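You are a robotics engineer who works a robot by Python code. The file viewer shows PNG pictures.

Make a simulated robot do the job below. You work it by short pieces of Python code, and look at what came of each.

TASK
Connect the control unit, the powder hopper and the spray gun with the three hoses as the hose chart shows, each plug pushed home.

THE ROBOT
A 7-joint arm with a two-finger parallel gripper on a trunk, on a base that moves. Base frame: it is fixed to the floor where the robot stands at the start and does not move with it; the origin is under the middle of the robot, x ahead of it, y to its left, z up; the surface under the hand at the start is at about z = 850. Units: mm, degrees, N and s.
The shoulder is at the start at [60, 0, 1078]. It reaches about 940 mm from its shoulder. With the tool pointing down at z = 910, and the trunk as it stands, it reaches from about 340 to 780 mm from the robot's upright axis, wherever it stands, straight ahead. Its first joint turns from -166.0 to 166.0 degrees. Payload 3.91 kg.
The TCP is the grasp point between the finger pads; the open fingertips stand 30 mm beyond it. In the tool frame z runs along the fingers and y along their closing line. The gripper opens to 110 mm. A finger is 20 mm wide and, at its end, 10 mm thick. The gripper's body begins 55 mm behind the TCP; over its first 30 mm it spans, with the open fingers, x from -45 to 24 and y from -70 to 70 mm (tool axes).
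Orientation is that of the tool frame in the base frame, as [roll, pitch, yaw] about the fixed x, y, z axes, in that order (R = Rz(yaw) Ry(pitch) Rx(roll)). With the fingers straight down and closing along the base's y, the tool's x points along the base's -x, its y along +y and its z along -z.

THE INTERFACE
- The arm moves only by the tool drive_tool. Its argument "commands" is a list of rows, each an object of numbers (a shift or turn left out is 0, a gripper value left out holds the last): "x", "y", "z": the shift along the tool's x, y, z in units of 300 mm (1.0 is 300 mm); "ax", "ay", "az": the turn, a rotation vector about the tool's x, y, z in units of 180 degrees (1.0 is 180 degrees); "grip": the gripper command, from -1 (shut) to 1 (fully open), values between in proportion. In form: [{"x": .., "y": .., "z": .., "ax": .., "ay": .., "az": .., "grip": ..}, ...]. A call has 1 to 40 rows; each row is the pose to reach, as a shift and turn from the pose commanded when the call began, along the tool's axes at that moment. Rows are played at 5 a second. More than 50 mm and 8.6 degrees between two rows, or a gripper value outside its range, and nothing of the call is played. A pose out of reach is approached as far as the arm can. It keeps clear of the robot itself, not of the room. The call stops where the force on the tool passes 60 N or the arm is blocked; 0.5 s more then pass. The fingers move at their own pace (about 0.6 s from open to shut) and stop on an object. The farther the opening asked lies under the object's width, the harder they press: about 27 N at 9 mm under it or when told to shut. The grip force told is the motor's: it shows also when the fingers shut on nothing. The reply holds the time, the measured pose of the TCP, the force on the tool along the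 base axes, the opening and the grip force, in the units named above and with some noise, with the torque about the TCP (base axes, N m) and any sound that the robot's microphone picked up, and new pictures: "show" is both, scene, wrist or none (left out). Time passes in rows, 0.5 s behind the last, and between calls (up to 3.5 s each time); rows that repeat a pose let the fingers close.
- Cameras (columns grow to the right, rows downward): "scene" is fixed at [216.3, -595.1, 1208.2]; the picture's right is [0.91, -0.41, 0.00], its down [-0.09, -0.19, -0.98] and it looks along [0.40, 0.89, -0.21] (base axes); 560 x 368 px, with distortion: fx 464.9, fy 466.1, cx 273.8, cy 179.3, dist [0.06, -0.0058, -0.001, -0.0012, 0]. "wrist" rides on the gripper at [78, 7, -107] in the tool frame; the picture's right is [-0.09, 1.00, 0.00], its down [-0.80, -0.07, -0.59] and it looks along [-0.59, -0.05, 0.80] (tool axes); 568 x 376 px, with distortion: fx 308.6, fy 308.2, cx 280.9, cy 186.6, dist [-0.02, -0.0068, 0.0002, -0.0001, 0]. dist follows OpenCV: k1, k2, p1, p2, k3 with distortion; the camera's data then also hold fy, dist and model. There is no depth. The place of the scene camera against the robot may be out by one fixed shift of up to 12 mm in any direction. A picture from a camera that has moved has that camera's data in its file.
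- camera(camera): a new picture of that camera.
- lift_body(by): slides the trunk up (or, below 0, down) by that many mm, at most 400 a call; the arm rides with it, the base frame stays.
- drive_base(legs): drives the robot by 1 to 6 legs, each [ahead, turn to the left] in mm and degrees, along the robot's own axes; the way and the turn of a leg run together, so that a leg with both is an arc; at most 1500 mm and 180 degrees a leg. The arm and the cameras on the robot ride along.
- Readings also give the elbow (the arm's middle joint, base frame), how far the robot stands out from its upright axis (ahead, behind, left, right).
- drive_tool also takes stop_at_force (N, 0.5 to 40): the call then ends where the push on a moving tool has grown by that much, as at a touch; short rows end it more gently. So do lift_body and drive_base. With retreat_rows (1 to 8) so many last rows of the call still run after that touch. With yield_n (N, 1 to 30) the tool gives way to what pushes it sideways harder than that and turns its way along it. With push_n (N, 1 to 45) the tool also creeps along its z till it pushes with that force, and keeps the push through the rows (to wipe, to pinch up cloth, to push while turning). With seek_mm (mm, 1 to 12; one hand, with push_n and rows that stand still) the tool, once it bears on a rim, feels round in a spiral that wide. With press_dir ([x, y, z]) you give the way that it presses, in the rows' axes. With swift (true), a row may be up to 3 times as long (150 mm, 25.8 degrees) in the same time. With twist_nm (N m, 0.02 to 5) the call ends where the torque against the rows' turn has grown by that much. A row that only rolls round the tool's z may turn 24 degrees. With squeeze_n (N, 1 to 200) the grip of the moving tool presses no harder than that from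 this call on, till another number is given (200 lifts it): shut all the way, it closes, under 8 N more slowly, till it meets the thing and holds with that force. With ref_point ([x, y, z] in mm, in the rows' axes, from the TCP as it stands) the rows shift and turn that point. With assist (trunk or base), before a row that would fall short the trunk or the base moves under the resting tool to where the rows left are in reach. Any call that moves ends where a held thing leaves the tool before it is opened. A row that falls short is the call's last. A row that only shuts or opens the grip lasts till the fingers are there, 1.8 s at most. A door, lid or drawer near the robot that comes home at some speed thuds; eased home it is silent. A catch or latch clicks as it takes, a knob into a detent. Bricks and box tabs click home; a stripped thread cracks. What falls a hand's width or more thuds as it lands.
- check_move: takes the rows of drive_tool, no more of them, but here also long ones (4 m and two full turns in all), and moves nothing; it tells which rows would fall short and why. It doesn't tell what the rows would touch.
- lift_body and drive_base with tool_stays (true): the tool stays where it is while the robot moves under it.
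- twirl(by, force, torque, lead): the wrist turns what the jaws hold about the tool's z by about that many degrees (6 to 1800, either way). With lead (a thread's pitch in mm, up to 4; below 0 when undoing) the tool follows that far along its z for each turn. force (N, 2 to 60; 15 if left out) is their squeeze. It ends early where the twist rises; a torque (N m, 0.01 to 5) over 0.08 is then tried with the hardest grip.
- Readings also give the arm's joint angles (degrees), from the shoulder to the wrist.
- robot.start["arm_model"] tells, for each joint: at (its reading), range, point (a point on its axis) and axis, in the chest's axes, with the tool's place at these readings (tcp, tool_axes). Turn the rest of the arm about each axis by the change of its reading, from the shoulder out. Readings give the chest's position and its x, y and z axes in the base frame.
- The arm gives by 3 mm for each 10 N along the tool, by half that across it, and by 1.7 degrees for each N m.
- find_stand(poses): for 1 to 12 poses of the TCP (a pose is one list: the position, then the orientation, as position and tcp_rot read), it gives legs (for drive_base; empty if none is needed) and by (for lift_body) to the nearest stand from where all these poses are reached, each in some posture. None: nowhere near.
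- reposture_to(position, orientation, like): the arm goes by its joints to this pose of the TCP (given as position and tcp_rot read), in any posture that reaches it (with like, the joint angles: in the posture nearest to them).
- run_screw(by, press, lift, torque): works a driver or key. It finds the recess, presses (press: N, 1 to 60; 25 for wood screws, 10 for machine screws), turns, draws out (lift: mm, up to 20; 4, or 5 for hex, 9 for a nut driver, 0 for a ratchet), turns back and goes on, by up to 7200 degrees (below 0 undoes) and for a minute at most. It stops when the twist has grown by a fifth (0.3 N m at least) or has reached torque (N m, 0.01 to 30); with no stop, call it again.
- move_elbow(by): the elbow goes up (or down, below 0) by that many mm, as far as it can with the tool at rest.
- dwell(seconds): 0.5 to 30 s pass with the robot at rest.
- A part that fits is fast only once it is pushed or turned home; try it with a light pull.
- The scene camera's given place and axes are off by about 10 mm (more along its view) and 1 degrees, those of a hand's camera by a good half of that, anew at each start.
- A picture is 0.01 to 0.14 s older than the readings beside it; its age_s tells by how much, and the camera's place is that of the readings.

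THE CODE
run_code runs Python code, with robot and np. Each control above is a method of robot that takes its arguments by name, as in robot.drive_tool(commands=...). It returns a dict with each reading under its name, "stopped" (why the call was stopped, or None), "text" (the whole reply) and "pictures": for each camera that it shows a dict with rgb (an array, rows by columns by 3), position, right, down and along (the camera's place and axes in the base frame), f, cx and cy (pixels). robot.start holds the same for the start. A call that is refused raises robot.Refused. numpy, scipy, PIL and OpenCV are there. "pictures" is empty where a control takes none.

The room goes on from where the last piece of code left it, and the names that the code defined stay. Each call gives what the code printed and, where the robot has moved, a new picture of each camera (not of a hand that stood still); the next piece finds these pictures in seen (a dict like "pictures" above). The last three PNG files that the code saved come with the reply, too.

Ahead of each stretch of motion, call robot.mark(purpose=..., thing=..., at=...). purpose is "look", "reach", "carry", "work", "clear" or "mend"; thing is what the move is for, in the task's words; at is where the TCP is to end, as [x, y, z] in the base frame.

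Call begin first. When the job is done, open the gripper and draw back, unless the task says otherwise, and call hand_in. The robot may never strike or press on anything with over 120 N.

Request:
begin()

```text
The code runs in /workdir/runs/start0.
time_s: 0.0
position: [323.7, -159.3, 1215.5]
tcp_rot: [180.0, 0.0, 180.0]
ft_force: [0.4, 0.5, 0.3]
wrist_torque: [0.01, -0.03, 0.03]
opening: 110.1
gripper_force: 0.0
joint angles: [6.3, -12.9, -20.4, 113.9, -4.5, 78.3, -25.3]
elbow: [9.1, -9.9, 1457.9]
trunk travel left (down, up): [-523.0, 87.0]
robot x, y, heading: [-3.7, -1.2, 0.1]
stands out: [376.0, 250.0, 258.0, 258.0]
chest position: [0.0, -0.3, 1077.6]
chest axes: [[1.0, 0.0, 0.0], [0.0, 1.0, 0.0], [0.0, 0.0, 1.0]]
at 0 s; pictures: scene, wrist
```

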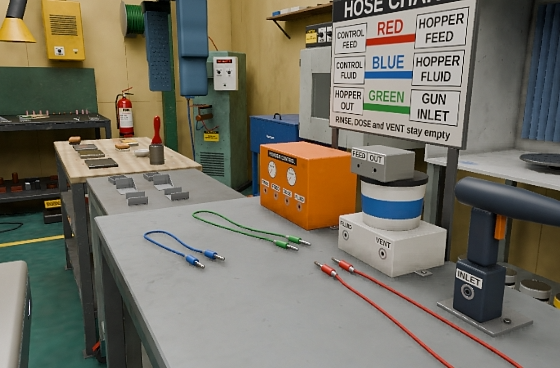

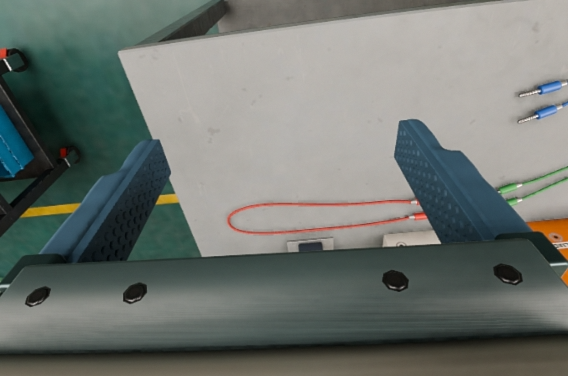

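```python
import cv2, json
from PIL import Image
print(robot.start.keys())
for k,v in robot.start.items():
    if k!='pictures': print(k, v)
for k,p in robot.start['pictures'].items():
    print(k,{a:b for a,b in p.items() if a!='rgb'})
def up(img,box=None,s=3,name='a.png'):
    if box is not None:
        img=img[box[1]:box[3],box[0]:box[2]]
    im=cv2.resize(img,None,fx=s,fy=s,interpolation=cv2.INTER_CUBIC)
    Image.fromarray(im).save(name)
sc=robot.start['pictures']['scene']['rgb']
up(sc,None,3,'a.png')
up(sc,(240,120,440,290),7,'b.png')
up(robot.start['pictures']['wrist']['rgb'],None,3,'c.png')
```

```text
dict_keys(['stopped', 'text', 'time_s', 'position', 'tcp_rot', 'ft_force', 'wrist_torque', 'opening', 'gripper_force', 'joint angles', 'elbow', 'trunk travel left (down, up)', 'robot x, y, heading', 'stands out', 'chest position', 'chest axes', 'pictures', 'arm_model'])
stopped None
text time_s: 0.0
position: [323.7, -159.3, 1215.5]
tcp_rot: [180.0, 0.0, 180.0]
ft_force: [0.4, 0.5, 0.3]
wrist_torque: [0.01, -0.03, 0.03]
opening: 110.1
gripper_force: 0.0
joint angles: [6.3, -12.9, -20.4, 113.9, -4.5, 78.3, -25.3]
elbow: [9.1, -9.9, 1457.9]
trunk travel left (down, up): [-523.0, 87.0]
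robot x, y, heading: [-3.7, -1.2, 0.1]
stands out: [376.0, 250.0, 258.0, 258.0]
chest position: [0.0, -0.3, 1077.6]
chest axes: [[1.0, 0.0, 0.0], [0.0, 1.0, 0.0], [0.0, 0.0, 1.0]]
time_s 0.0
position [323.7, -159.3, 1215.5]
tcp_rot [180.0, 0.0, 180.0]
ft_force [0.4, 0.5, 0.3]
wrist_torque [0.01, -0.03, 0.03]
opening 110.1
gripper_force 0.0
joint angles [6.3, -12.9, -20.4, 113.9, -4.5, 78.3, -25.3]
elbow [9.1, -9.9, 1457.9]
trunk travel left (down, up) [-523.0, 87.0]
robot x, y, heading [-3.7, -1.2, 0.1]
stands out [376.0, 250.0, 258.0, 258.0]
chest position [0.0, -0.3, 1077.6]
chest axes [[1.0, 0.0, 0.0], [0.0, 1.0, 0.0], [0.0, 0.0, 1.0]]
arm_model {'at': [6.33, -12.88, -20.39, 113.86, -4.55, 78.27, -25.33], 'range': [[-164.0, 164.0], [-84.0, 118.0], [-147.0, 147.0], [2.0, 147.0], [-164.0, 164.0], [-115.0, 115.0], [-172.0, 172.0]], 'point': [[60.0, 0.0, -159.9], [60.0, 0.0, 0.1], [34.7, 2.8, 111.2], [8.7, -7.6, 378.4], [113.4, -60.5, 392.5], [324.1, -160.2, 344.1], [324.1, -160.2, 274.1]], 'axis': [[0.0, 0.0, -1.0], [0.1103, 0.9939, 0.0], [-0.2216, 0.0246, 0.9748], [0.441, 0.8941, 0.0777], [0.885, -0.4188, -0.2033], [0.4278, 0.9039, 0.0001], [0.0, 0.0001, -1.0]], 'slides': [False, False, False, False, False, False, False], 'tcp': [324.1, -160.2, 139.1], 'tool_axes': [[-1.0, 0.0, 0.0], [0.0, 1.0, 0.0001], [0.0, 0.0001, -1.0]]}
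scene {'position': array([ 216.3, -595.1, 1208.2]), 'right': array([ 0.9104, -0.4136,  0.    ]), 'down': array([-0.0858, -0.1889, -0.9782]), 'along': array([ 0.4046,  0.8906, -0.2075]), 'f': 464.9, 'cx': 273.8, 'cy': 179.3, 'fy': 466.1, 'dist': array([ 0.06  , -0.0058, -0.001 , -0.0012,  0.    ]), 'model': 'radial', 'age_s': 0.051}
wrist {'position': array([ 247.6, -154.3, 1324.3]), 'right': array([ 0.0897,  0.996 , -0.    ]), 'down': array([ 0.8012, -0.0722,  0.594 ]), 'along': array([ 0.5917, -0.0533, -0.8044]), 'f': 308.6, 'cx': 280.9, 'cy': 186.6, 'fy': 308.2, 'dist': array([-0.02  , -0.0068,  0.0002, -0.0001,  0.    ]), 'model': 'radial', 'age_s': 0.033}
at 0 s; pictures: a.png, b.png, c.png
```

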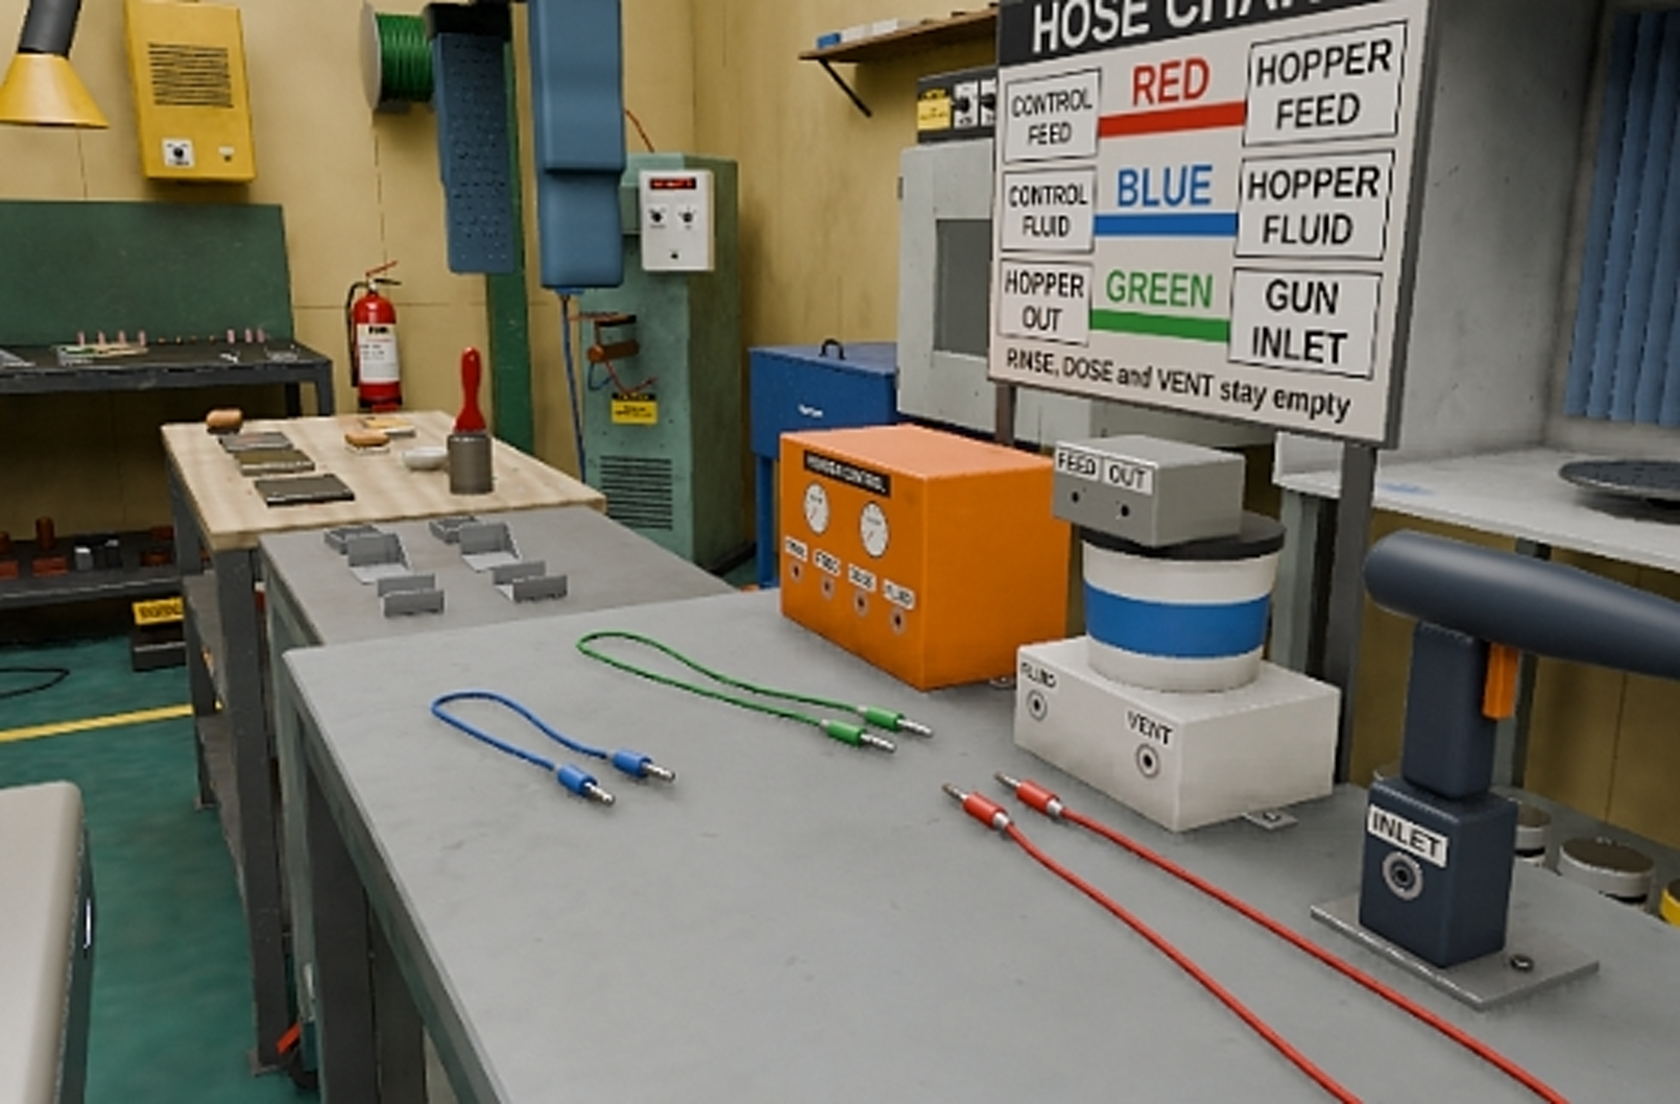

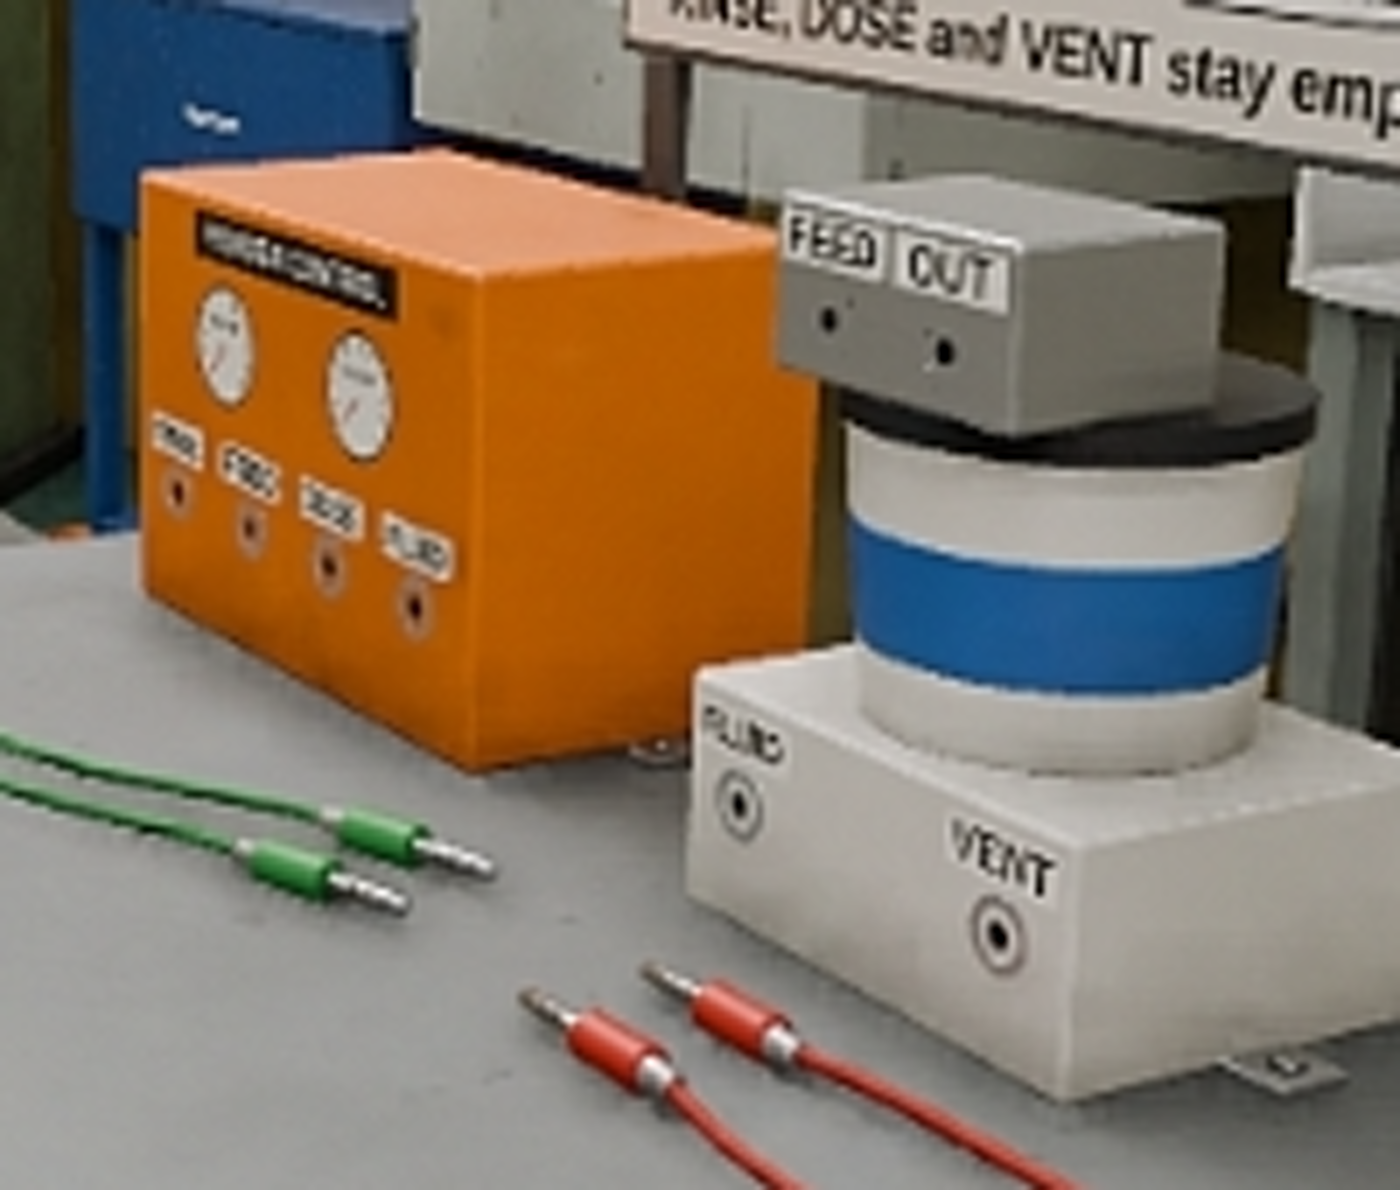

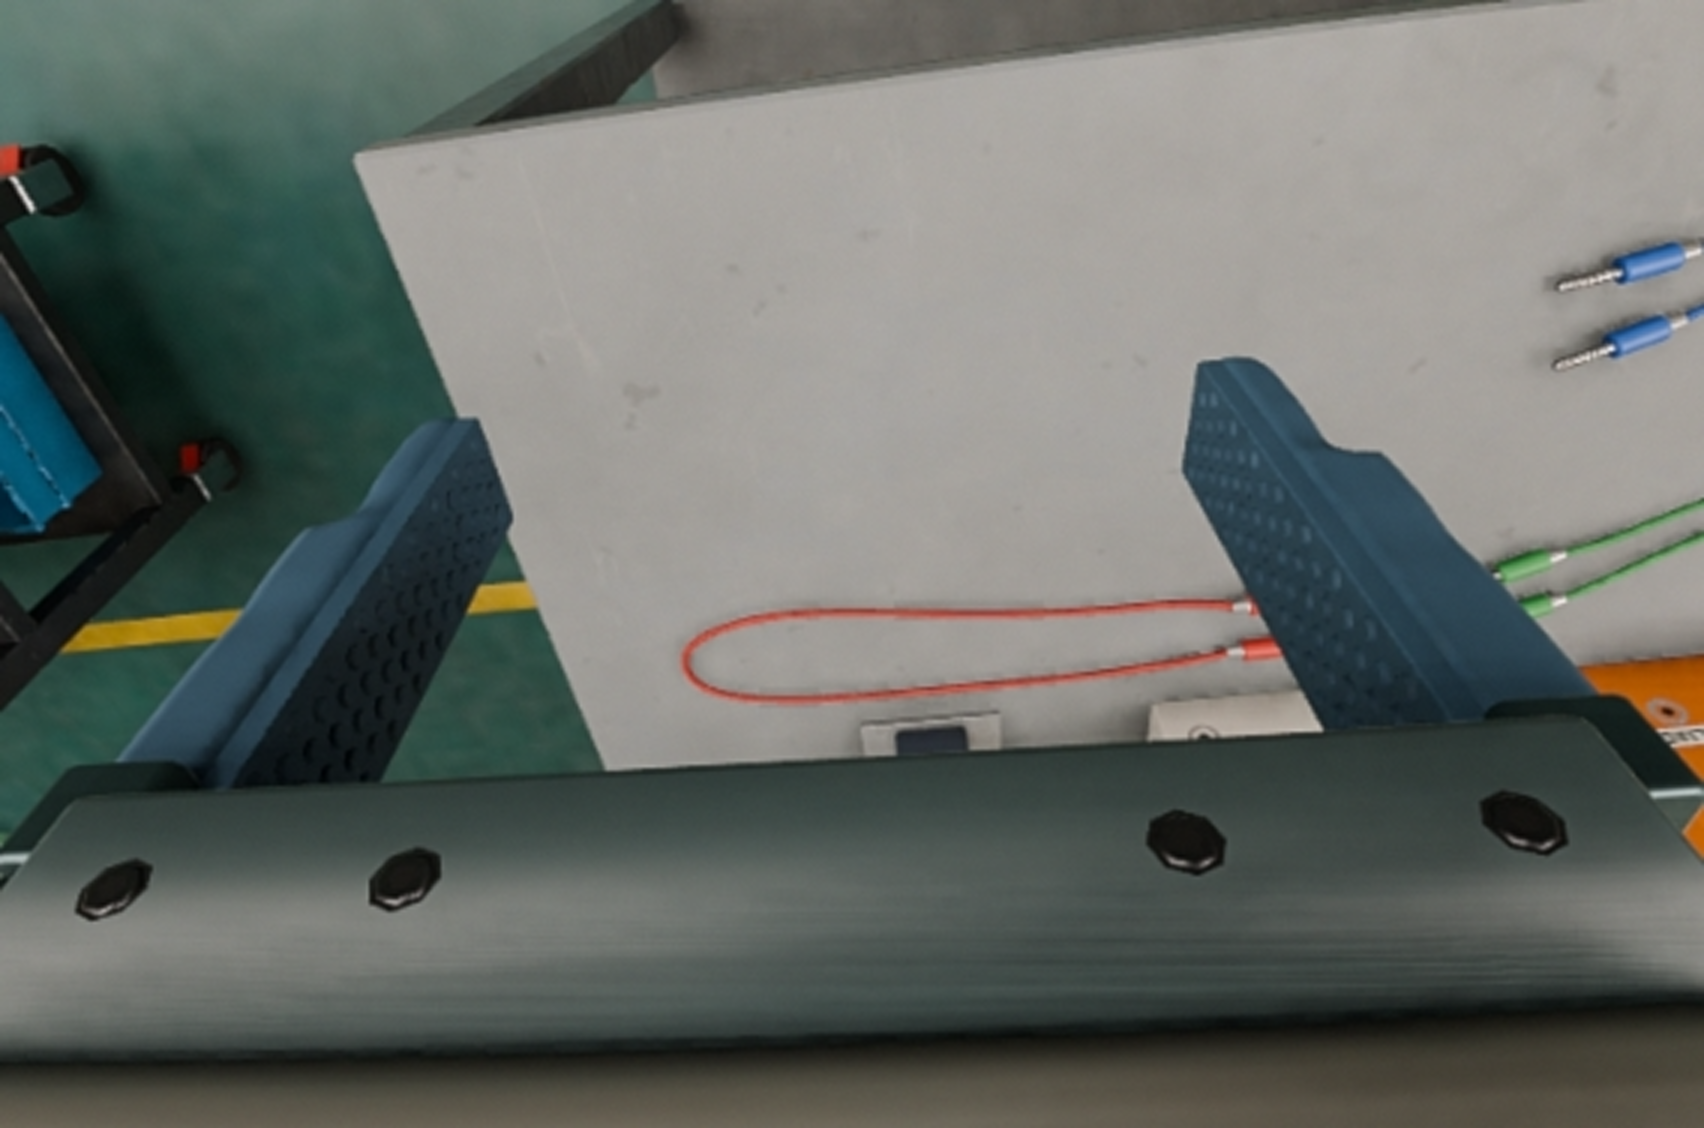

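```python
from scipy.spatial.transform import Rotation as Rot
np.set_printoptions(precision=2,suppress=True,linewidth=150)
def Kof(p): return np.array([[p['f'],0,p['cx']],[0,p['fy'],p['cy']],[0,0,1.]])
def Rof(p):
    R=np.stack([p['right'],p['down'],p['along']],1)
    U,_,Vt=np.linalg.svd(R); return U@Vt
def ray(p,uv):
    n=cv2.undistortPoints(np.array([[uv]],float),Kof(p),np.array(p['dist'],float))[0,0]
    d=Rof(p)@np.array([n[0],n[1],1.]); return np.array(p['position'],float),d/np.linalg.norm(d)
def onz(p,uv,z):
    o,d=ray(p,uv); return o+d*(z-o[2])/d[2]
def onx(p,uv,x):
    o,d=ray(p,uv); return o+d*(x-o[0])/d[0]
def proj(p,P):
    P=np.atleast_2d(P).astype(float)
    Q=(P-p['position'])@Rof(p)
    uv,_=cv2.projectPoints(Q,np.zeros(3),np.zeros(3),Kof(p),np.array(p['dist'],float))
    return uv[:,0]
def tri(obs):
    A=np.zeros((3,3));b=np.zeros(3)
    for p,uv in obs:
        o,d=ray(p,uv);M=np.eye(3)-np.outer(d,d);A+=M;b+=M@o
    X=np.linalg.solve(A,b)
    return X,[np.round(proj(p,X)[0]-np.array(uv),1) for p,uv in obs]
S0=robot.start['pictures']['scene'];W0=robot.start['pictures']['wrist']
def f3(u,v): return ((u+.5)/3-.5,(v+.5)/3-.5)
def f7(u,v): return (240+(u+.5)/7-.5,120+(v+.5)/7-.5)
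print('blue1 tip',tri([(S0,f3(612,801)),(W0,f3(1558,288))]))
print('blue2 tip',tri([(S0,f3(674,777)),(W0,f3(1555,365))]))
print('blue1 body',tri([(S0,f3(575,780)),(W0,f3(1650,263))]))
print('blue2 body',tri([(S0,f3(631,763)),(W0,f3(1638,337))]))
print('green1 body',tri([(S0,f3(845,733)),(W0,f3(1525,567))]))
print('red1 collar',tri([(S0,f3(1000,821)),(W0,f3(1242,606))]))
print('red2 collar',tri([(S0,f3(1054,808)),(W0,f3(1236,653))]))
print('vent',tri([(S0,f7(997,935)),(W0,f3(1203,737))]))
print('cfluid',tri([(S0,f7(414,607)),(W0,f3(1668,712))]))
print('hop corner',tri([(S0,f7(1065,1102)),(W0,f3(1152,704))]))
for n,uv in dict(ctl_l=f7(143,592),ctl_r=f7(475,772),hop_l=f7(688,897),hop_r=f7(1065,1102),gun_pl=f3(1313,915),gun_pr=f3(1480,1008),gun_l=f3(1360,930),gun_r=f3(1447,968), table=f3(285,655),
   g_loop=f3(580,645),b_loop=f3(435,705),g1tip=f3(893,748),g2tip=f3(931,733),r1tip=f3(946,788),r2tip=f3(997,777)).items():
    print(n,onz(S0,uv,850))
print('red loop',onz(W0,f3(686,660),852), 'table corner',onz(W0,f3(357,158),850))
```

```text
blue1 tip (array([435.12, 187.42, 876.37]), [array([ 2.2, -0.9]), array([ 0.7, -2.9])])
blue2 tip (array([476.83, 197.22, 880.99]), [array([ 1.5, -0.7]), array([ 0.5, -2. ])])
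blue1 body (array([424.13, 229.3 , 876.92]), [array([ 2.6, -1. ]), array([ 1. , -3.6])])
blue2 body (array([462.66, 236.46, 879.67]), [array([ 2.4, -1.1]), array([ 0.9, -3.3])])
green1 body (array([609.88, 225.82, 881.54]), [array([ 1.6, -1.1]), array([ 0.3, -2.1])])
red1 collar (array([630.51,  60.58, 877.83]), [array([ 1. , -0.7]), array([ 0.2, -1.1])])
red2 collar (array([669.58,  62.93, 878.41]), [array([ 1. , -0.8]), array([ 0.1, -1.1])])
vent (array([716.01,  38.83, 908.57]), [array([ 0.3, -0.2]), array([ 0. , -0.3])])
cfluid (array([695.02, 315.27, 929.51]), [array([ 1. , -0.9]), array([ 0.2, -1.7])])
hop corner (array([721.26,  16.13, 871.59]), [array([ 0.2, -0.2]), array([ 0. , -0.2])])
ctl_l [730.95 636.72 850.  ]
ctl_r [743.11 364.79 850.  ]
hop_l [744.43 227.8  850.  ]
hop_r [752.9  54.9 850. ]
gun_pl [751.12 -62.51 850.  ]
gun_pr [ 755.62 -165.4   850.  ]
gun_l [761.66 -85.25 850.  ]
gun_r [ 771.66 -132.09  850.  ]
table [278.83 689.12 850.  ]
g_loop [521.99 610.89 850.  ]
b_loop [374.98 494.06 850.  ]
g1tip [659.8  257.22 850.  ]
g2tip [700.17 273.61 850.  ]
r1tip [657.55 175.24 850.  ]
r2tip [699.14 178.11 850.  ]
red loop [ 669.99 -301.49  852.  ] table corner [ 332.53 -399.38  850.  ]
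at 0 s; pictures: none, as the robot has not moved
```

```python
from scipy.interpolate import CubicSpline, PchipInterpolator
from scipy.spatial.transform import Slerp, RotationSpline
def Rt(psi,t,roll=0):
    psi,t=np.radians([psi,t]);a=np.array([np.cos(psi),np.sin(psi),0]);ez=np.array([0,0,1.])
    z=np.sin(t)*a-np.cos(t)*ez;x=-np.cos(t)*a-np.sin(t)*ez
    R=np.stack([x,np.cross(z,x),z],1)
    return Rot.from_rotvec(a*np.radians(roll)).as_matrix()@R
def pose_of(r): return np.array(r['position'],float),Rot.from_euler('xyz',r['tcp_rot'],degrees=True).as_matrix()
def eul(R): return Rot.from_matrix(R).as_euler('xyz',degrees=True)
ST={'last':robot.start,'grip':1.0}
ST['P'],ST['R']=pose_of(robot.start)
def g_of(mm): return float(np.clip(mm/55.-1,-1,1))
def row(P,R,g=None,P0=None,R0=None):
    P0=ST['P'] if P0 is None else P0;R0=ST['R'] if R0 is None else R0
    d=R0.T@(np.array(P,float)-P0)/300;w=Rot.from_matrix(R0.T@R).as_rotvec()/np.pi
    o=dict(x=float(d[0]),y=float(d[1]),z=float(d[2]),ax=float(w[0]),ay=float(w[1]),az=float(w[2]))
    if g is not None:o['grip']=float(g)
    return o
def plan(way,step=35.,astep=7.,ease=True):
    # way: list of (P,R); smooth path from the commanded pose
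    Ps=np.array([ST['P']]+[np.array(w[0],float) for w in way]);Rs=Rot.from_matrix(np.array([ST['R']]+[w[1] for w in way]))
    seg=[max(np.linalg.norm(Ps[i+1]-Ps[i])/step,np.degrees((Rs[i].inv()*Rs[i+1]).magnitude())/astep,1e-3) for i in range(len(way))]
    s=np.r_[0,np.cumsum(seg)]
    fp=PchipInterpolator(s,Ps,axis=0) if len(way)>1 else (lambda u:Ps[0]+np.outer(u/s[-1],Ps[1]-Ps[0]))
    fr=Slerp(s,Rs)
    u=np.linspace(0,s[-1],800);pp=fp(u);rr=fr(u)
    dl=np.maximum(np.linalg.norm(np.diff(pp,axis=0),axis=1)/step,np.degrees((rr[:-1].inv()*rr[1:]).magnitude())/astep)
    L=np.r_[0,np.cumsum(dl)]+np.arange(800)*1e-9
    n=max(int(np.ceil(L[-1]))+(2 if ease else 0),1)
    v=np.ones(n)
    if ease and n>=4: v[0]=.35;v[1]=.75;v[-1]=.3;v[-2]=.7
    c=np.cumsum(v)/v.sum()*L[-1];uu=np.clip(np.interp(c,L,u),0,s[-1])
    return [(p,r) for p,r in zip(fp(uu),fr(uu).as_matrix())]
def brief(r):
    print('stopped',r['stopped'],'| pos',r['position'],'rot',r['tcp_rot'],'F',r['ft_force'],'T',r['wrist_torque'],'open',r['opening'],'gf',r['gripper_force'],'q',r['joint angles'])
    for l in r['text'].split('\n'):
        if not any(l.startswith(k) for k in ['time_s','position','tcp_rot','ft_force:','wrist_torque','opening','gripper_force','joint angles','elbow','trunk travel','robot x','stands out','chest']): print('   >',l)
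def run(poses,grip=None,**kw):
    n=len(poses)
    if grip is None: gs=[None]*n
    elif np.isscalar(grip): gs=list(np.linspace(ST['grip'],grip,n+1)[1:])
    else: gs=list(grip)
    r=robot.drive_tool(commands=[row(p,R,g) for (p,R),g in zip(poses,gs)],**kw)
    if gs[-1] is not None: ST['grip']=gs[-1]
    ST['last']=r
    if r['stopped'] is None and not any(k in kw for k in('push_n','yield_n','seek_mm')): ST['P'],ST['R']=np.array(poses[-1][0],float),poses[-1][1]
    else: ST['P'],ST['R']=pose_of(r)
    brief(r);return r
def chk(way):
    r=robot.check_move(commands=[row(p,R) for p,R in way]);print(r['text'] if isinstance(r,dict) else r)
VIEWS={}
def snap(name,cam='wrist',n=4):
    rs=[robot.camera(camera=cam) for _ in range(n)]
    p=dict(rs[-1]['pictures'][cam])
    p['rgb']=np.mean([r['pictures'][cam]['rgb'].astype(float) for r in rs],0).round().astype(np.uint8)
    if 'position' in rs[-1]:
        p['tcpP']=np.mean([r['position'] for r in rs],0)
        p['tcpR']=Rot.from_euler('xyz',[r['tcp_rot'] for r in rs],degrees=True).mean().as_matrix()
    for k in('position','right','down','along'): p[k]=np.mean([r['pictures'][cam][k] for r in rs],0)
    VIEWS[name]=p;return p
r=robot.camera(camera='wrist');print(r.keys());print(r['text'])
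S0=snap('S0','scene',8);W0=snap('W0','wrist',6)
up(S0['rgb'],(255,135,335,235),12,'a.png')
print(W0.get('tcpP'))
chk([((400,100,1130),Rt(0,30)),((424,240,885),Rt(-90,30)),((690,140,930),Rt(0,30)),((680,430,940),Rt(0,30)),((690,115,1070),Rt(0,30)),((710,-140,940),Rt(0,30)),((670,80,885),Rt(90,30))])
```

```text
dict_keys(['stopped', 'text', 'taken', 'pictures'])
taken
None
every row is in reach
at 0 s; pictures: scene, wrist, a.png
```

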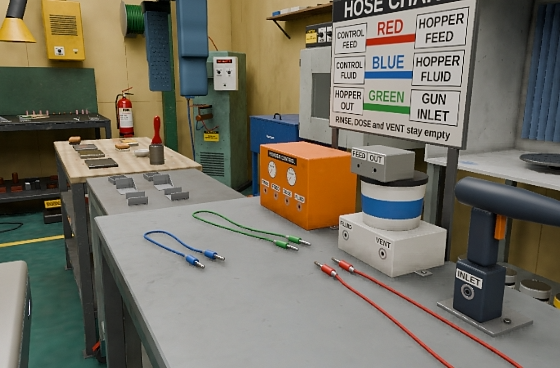

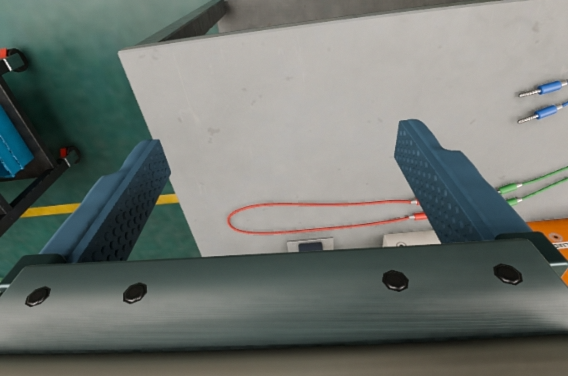

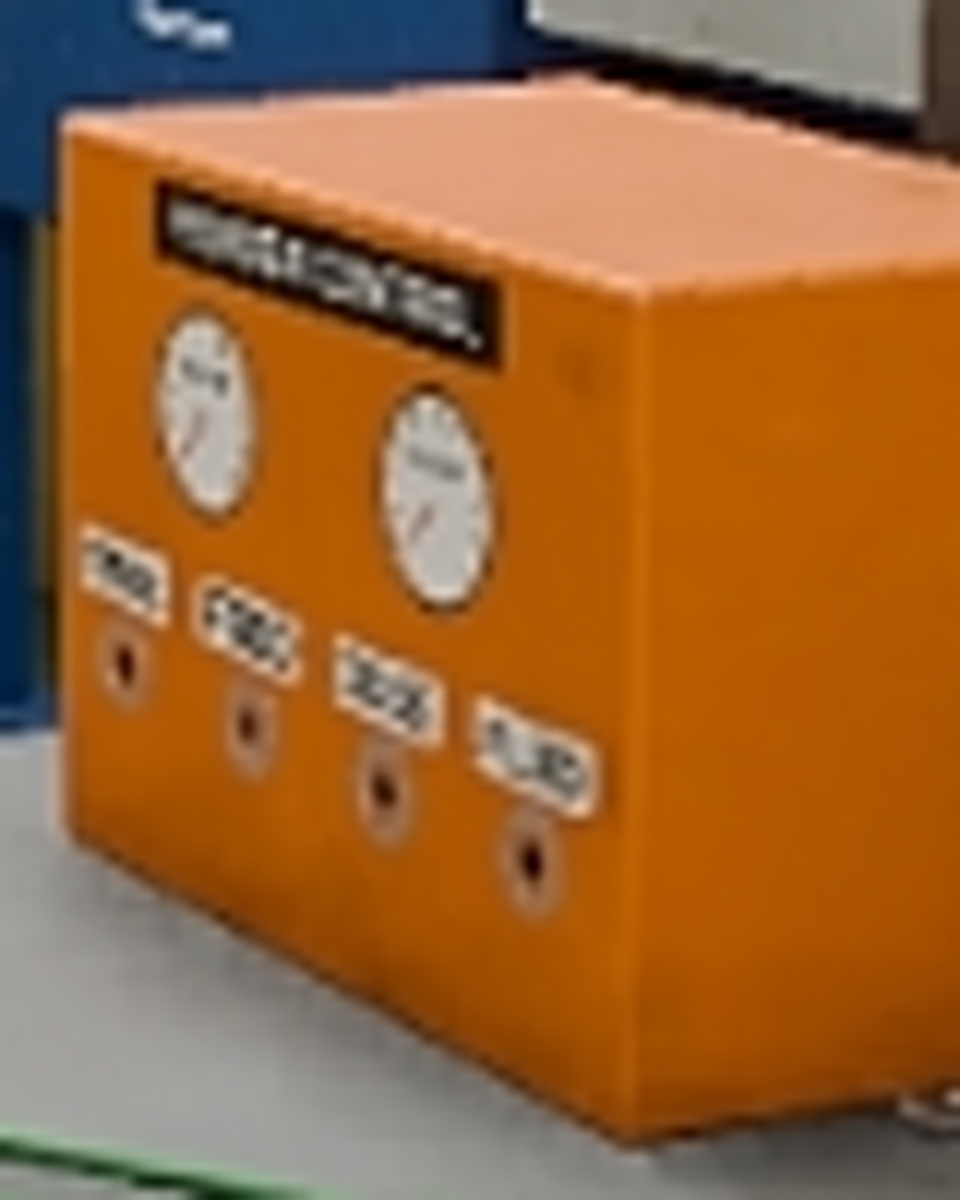

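```python
def settle_snap(name,r=None,n=4):
    r=ST['last'] if r is None else r
    p=snap(name,'wrist',n);p['tcpP'],p['tcpR']=pose_of(r);return p
def show(p,name,box=None,s=3,flip=True):
    img=p['rgb']
    up(img,box,s,name)
robot.mark(purpose='reach',thing='hose plugs',at=[450,130,1110])
r=run(plan([((450,130,1110),Rt(0,38))]))
W1=settle_snap('W1');S1=snap('S1','scene')
print({k:v for k,v in W1.items() if k!='rgb'})
show(W1,'a.png');show(S1,'b.png')
```

```text
stopped None | pos [447.8, 131.2, 1110.5] rot [180.0, 38.2, -179.9] F [0.6, -0.1, -0.4] T [0.0, 0.02, 0.01] open 110.1 gf 0.0 q [12.1, -8.1, 35.7, 134.9, -32.7, 19.5, 52.9]
   > joints allow a turn about the tool's z of: [170.0, -240.0]
{'position': array([ 322.1,  136.5, 1145.9]), 'right': array([0.07, 1.  , 0.05]), 'down': array([ 0.26, -0.07,  0.96]), 'along': array([ 0.96, -0.05, -0.27]), 'f': 308.6, 'cx': 280.9, 'cy': 186.6, 'fy': 308.2, 'dist': array([-0.02, -0.01,  0.  , -0.  ,  0.  ]), 'model': 'radial', 'age_s': 0.03, 'tcpP': array([ 447.8,  131.2, 1110.5]), 'tcpR': array([[-0.79, -0.  ,  0.62],
       [-0.  ,  1.  ,  0.  ],
       [-0.62,  0.  , -0.79]])}
at 3 s; pictures: scene, wrist, a.png, b.png
```

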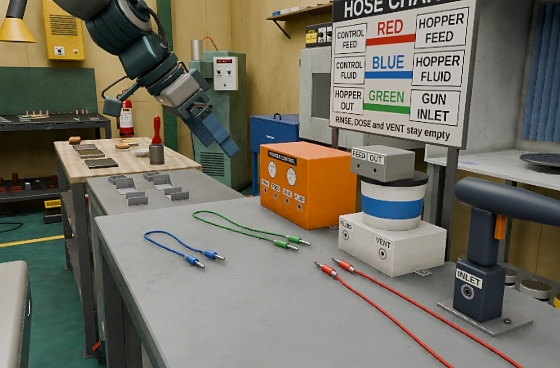

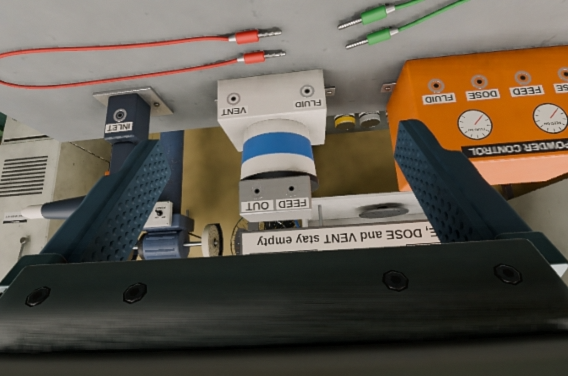

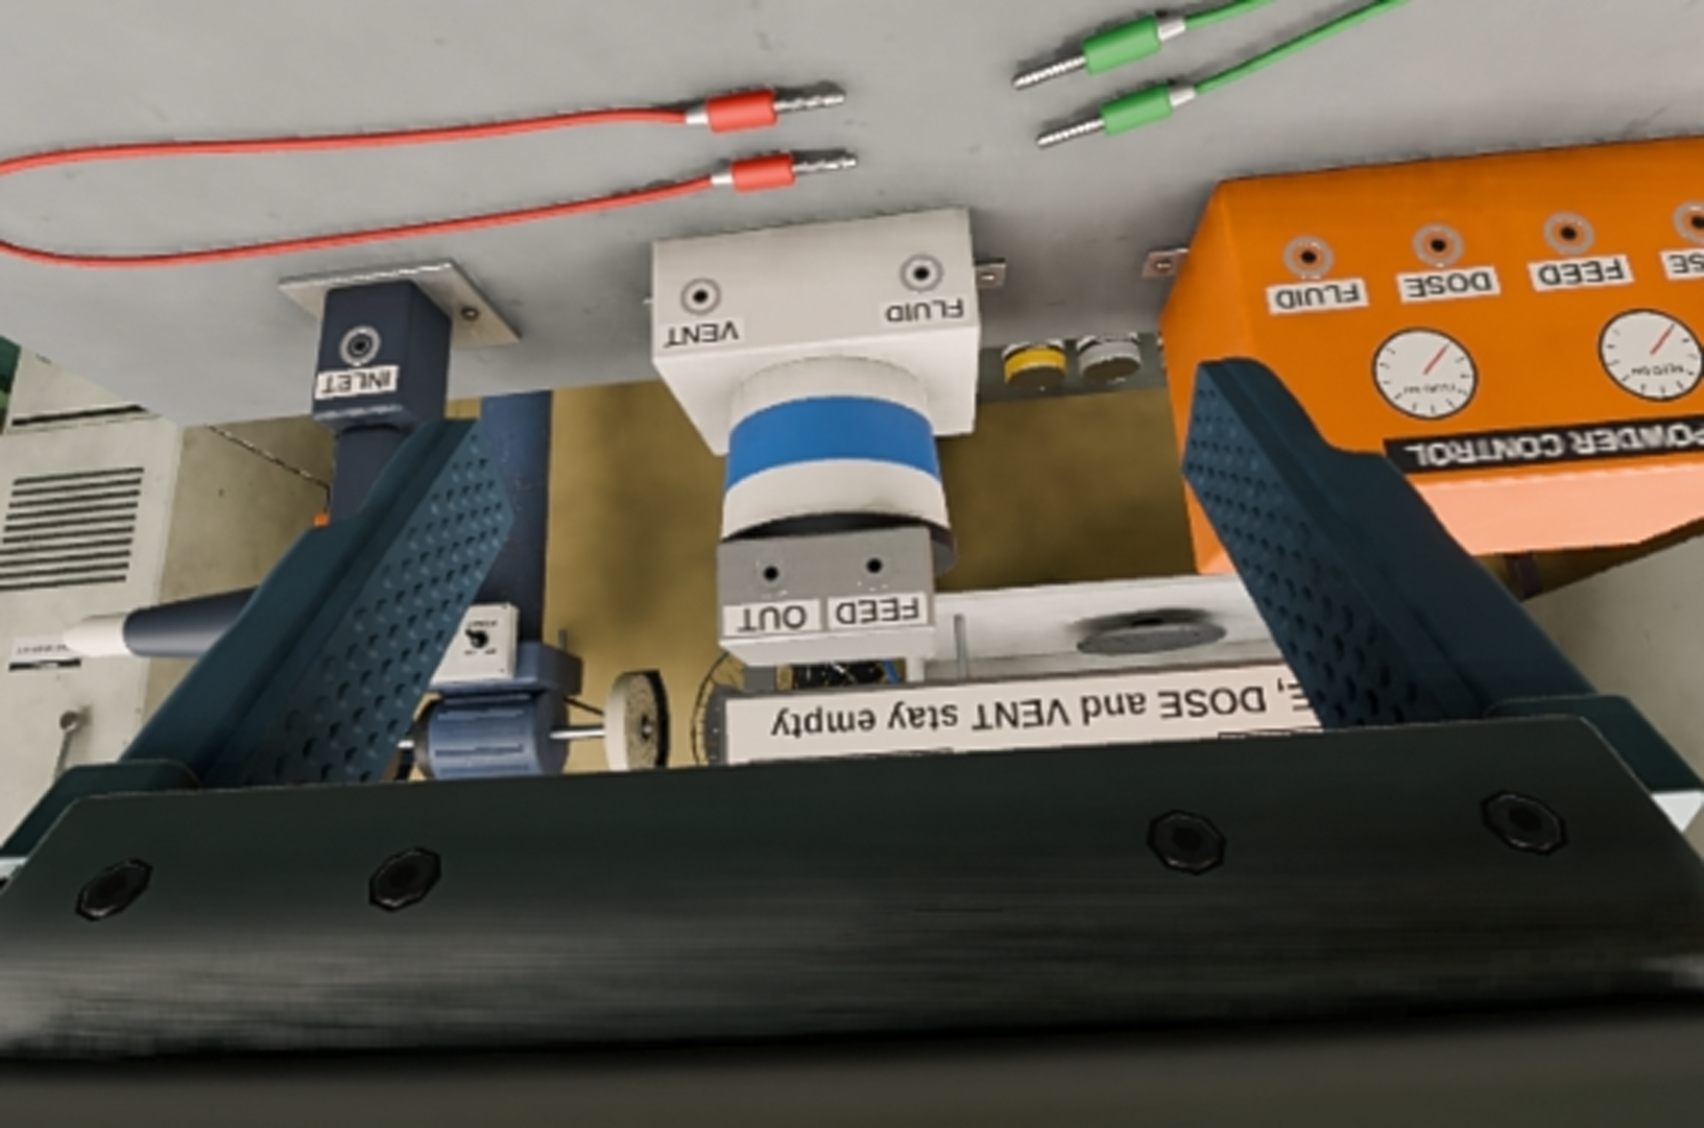

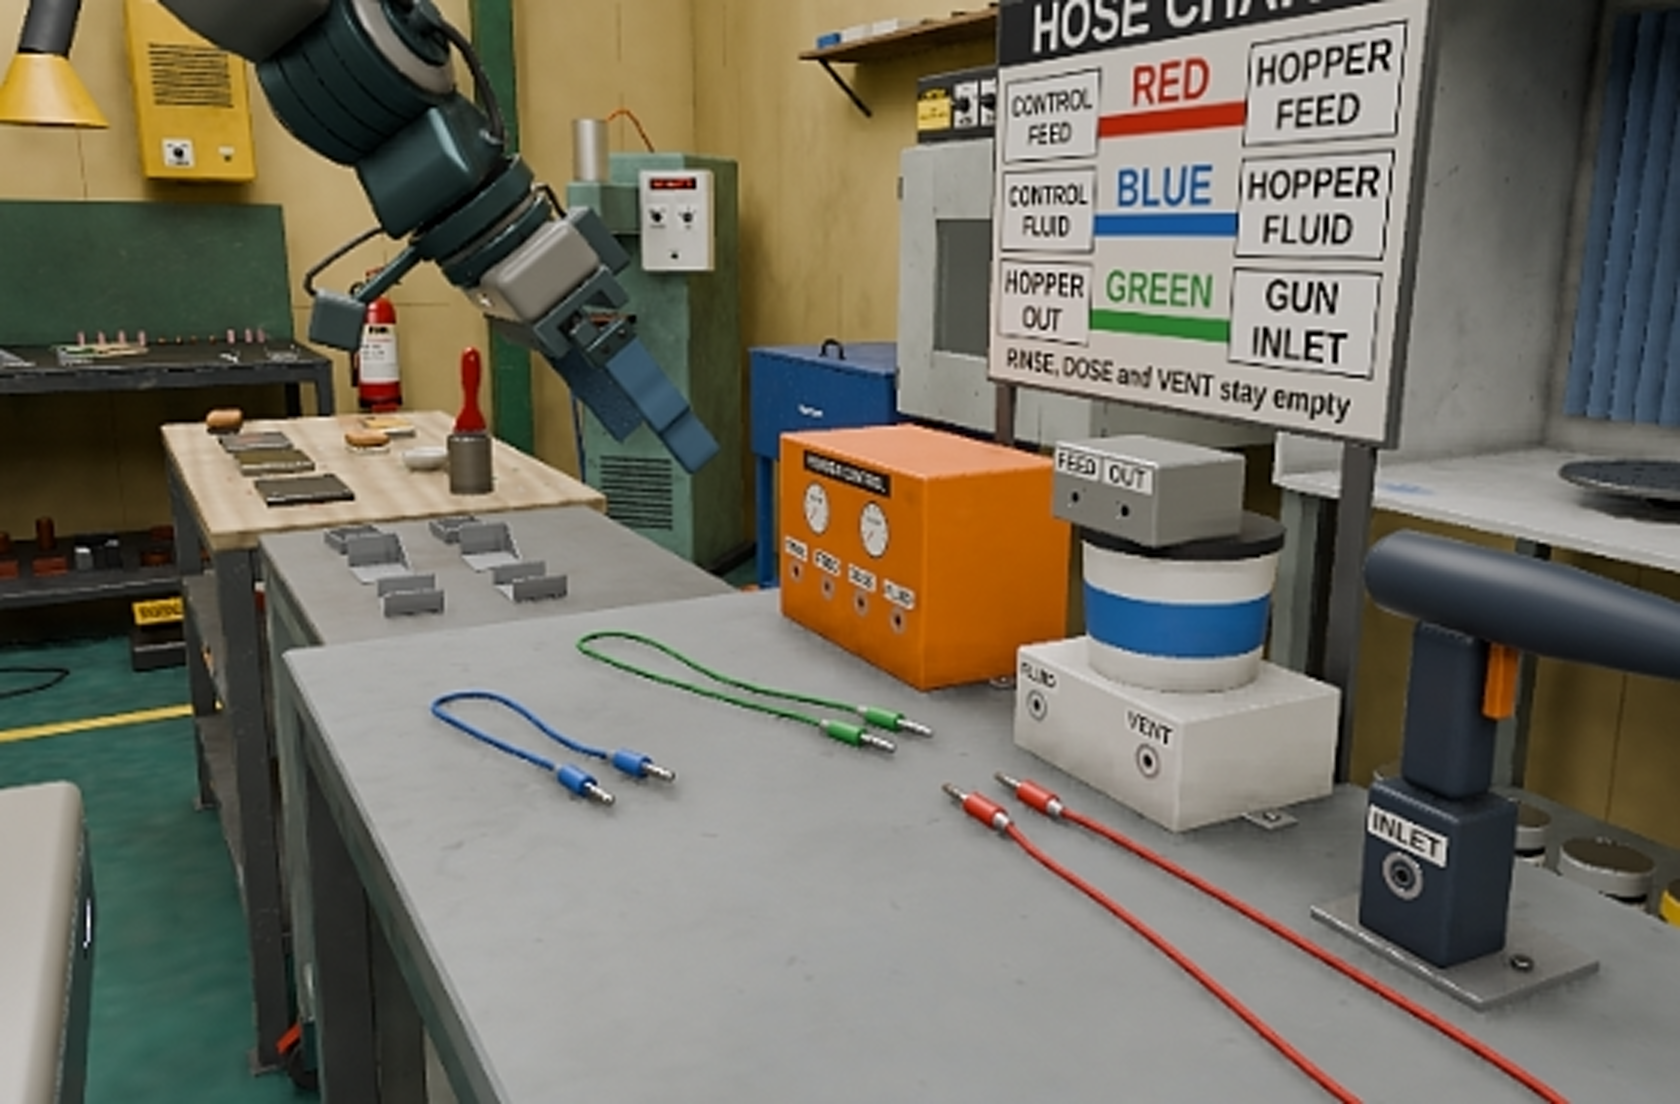

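```python
def blob(p,uv,rad=3,it=3):
    g=p['rgb'].astype(float).max(2);u,v=uv
    for _ in range(it):
        x0,y0=int(round(u)),int(round(v));ys,xs=np.mgrid[y0-rad-1:y0+rad+2,x0-rad-1:x0+rad+2]
        ok=(xs<g.shape[1])&(ys<g.shape[0])&(xs>=0)&(ys>=0);xs=np.clip(xs,0,g.shape[1]-1);ys=np.clip(ys,0,g.shape[0]-1)
        w=g[ys,xs];m=ok&((xs-u)**2+(ys-v)**2<=rad**2+.5)
        lo=w[m].min();hi=np.percentile(w[m],75);wt=np.clip((lo+.7*(hi-lo))-w,0,None)*m
        u,v=(wt*xs).sum()/wt.sum(),(wt*ys).sum()/wt.sum()
    return (round(u,2),round(v,2))
def zoom(p,c,half=(20,15),s=12,pts=None,step=5):
    x0,y0=int(round(c[0]))-half[0],int(round(c[1]))-half[1]
    img=cv2.copyMakeBorder(p['rgb'],100,100,100,100,cv2.BORDER_CONSTANT)[y0+100:y0+100+2*half[1],x0+100:x0+100+2*half[0]]
    im=cv2.resize(img,None,fx=s,fy=s,interpolation=cv2.INTER_CUBIC).copy()
    for x in range(x0,x0+2*half[0]):
        if x%step==0:
            X=int((x-x0+.5)*s);cv2.line(im,(X,0),(X,8),(255,255,0),1)
            if x%(2*step)==0: cv2.putText(im,str(x),(X-12,20),0,.4,(255,255,0),1)
    for y in range(y0,y0+2*half[1]):
        if y%step==0:
            Y=int((y-y0+.5)*s);cv2.line(im,(0,Y),(8,Y),(255,255,0),1)
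            if y%(2*step)==0: cv2.putText(im,str(y),(10,Y+4),0,.4,(255,255,0),1)
    if pts is not None:
        for q in pts: cv2.drawMarker(im,(int(round((q[0]-x0+.5)*s-.5)),int(round((q[1]-y0+.5)*s-.5))),(255,0,255),cv2.MARKER_CROSS,9,1)
    return im
def sheet(ims,cols,name):
    h=max(i.shape[0] for i in ims);w=max(i.shape[1] for i in ims);rows=(len(ims)+cols-1)//cols
    o=np.zeros((rows*(h+4),cols*(w+4),3),np.uint8)
    for k,i in enumerate(ims): o[(k//cols)*(h+4):(k//cols)*(h+4)+i.shape[0],(k%cols)*(w+4):(k%cols)*(w+4)+i.shape[1]]=i
    Image.fromarray(o).save(name)
W0['tcpP'],W0['tcpR']=pose_of(robot.start)
OBS={}  # point -> {view: uv}
def ob(n,v,uv,sig=.5): OBS.setdefault(n,{})[v]=(np.array(uv,float),sig)
for n,a,b in [('vent',f7(997,935),f3(700,296)),('hfluid',f7(738,805),f3(921,273)),('hfeed',f7(829,319),f3(874,565)),('hout',f7(945,352),f3(770,572)),
   ('cfluid',f7(414,607),f3(1309,257)),('dose',f7(329,566),f3(1438,245)),('cfeed',f7(250,527),f3(1568,233)),('inlet',f3(1402,877),f3(360,345))]:
    ob(n,'S0',blob(S0,a,2),.3);ob(n,'W1',blob(W1,b,3),.3)
ob('cfluid','W0',blob(W0,f3(1668,712),2),.4);ob('vent','W0',blob(W0,f3(1203,737),2),.6)
for n,o in OBS.items(): print(n,{k:v[0] for k,v in o.items()},tri([(VIEWS[k],v[0]) for k,v in o.items()]))
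sheet([zoom(W1,(256,45),(35,25),11),zoom(W1,(368,27),(35,25),11),zoom(W0,(538,102),(35,25),11),zoom(W0,(510,197),(35,25),11)],2,'a.png')
sheet([zoom(S0,(335,266),(35,25),11),zoom(S0,(290,243),(35,25),11),zoom(S0,(205,258),(35,25),11),zoom(S1,(218,142),(35,25),11)],2,'b.png')
sheet([zoom(W1,(155,155),(35,25),11),zoom(W1,(410,138),(35,25),11),zoom(S0,(175,85),(35,25),11),zoom(W0,(410,210),(35,25),11)],2,'c.png')
```

```text
vent {'S0': array([382.2 , 253.13]), 'W1': array([232.98,  98.34]), 'W0': array([400.76, 246.33])} (array([725.41,  48.06, 898.77]), [array([0.9, 2.5]), array([-1.2,  4.7]), array([ 2.4, -2. ])])
hfluid {'S0': array([345.08, 234.52]), 'W1': array([306.67,  90.7 ])} (array([714.28, 159.51, 901.39]), [array([-1.1,  2. ]), array([0.1, 3.3])])
hfeed {'S0': array([357.93, 165.18]), 'W1': array([290.98, 188.19])} (array([ 718.1 ,  128.26, 1045.25]), [array([-0.8,  3.3]), array([0.5, 4.9])])
hout {'S0': array([374.45, 169.96]), 'W1': array([256.53, 190.66])} (array([ 721.8 ,   81.77, 1044.09]), [array([-0.9,  3.4]), array([0.4, 4.6])])
cfluid {'S0': array([298.83, 206.32]), 'W1': array([435.64,  85.18]), 'W0': array([555.42, 236.65])} (array([702.92, 330.6 , 918.93]), [array([0.8, 1.6]), array([-2.2,  5.3]), array([ 2.8, -2.9])])
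dose {'S0': array([286.47, 200.36]), 'W1': array([478.95,  81.3 ])} (array([693.46, 386.11, 920.98]), [array([-0.9,  1.5]), array([-0.3,  3.4])])
cfeed {'S0': array([275.13, 195.01]), 'W1': array([522.39,  77.3 ])} (array([687.54, 439.03, 923.15]), [array([-0.8,  1.4]), array([-0.5,  3.3])])
inlet {'S0': array([466.93, 291.47]), 'W1': array([119.59, 114.79])} (array([ 735.21, -130.46,  901.37]), [array([-1.5,  2.9]), array([0.6, 3.1])])
at 3 s; pictures: a.png, b.png, c.png
```

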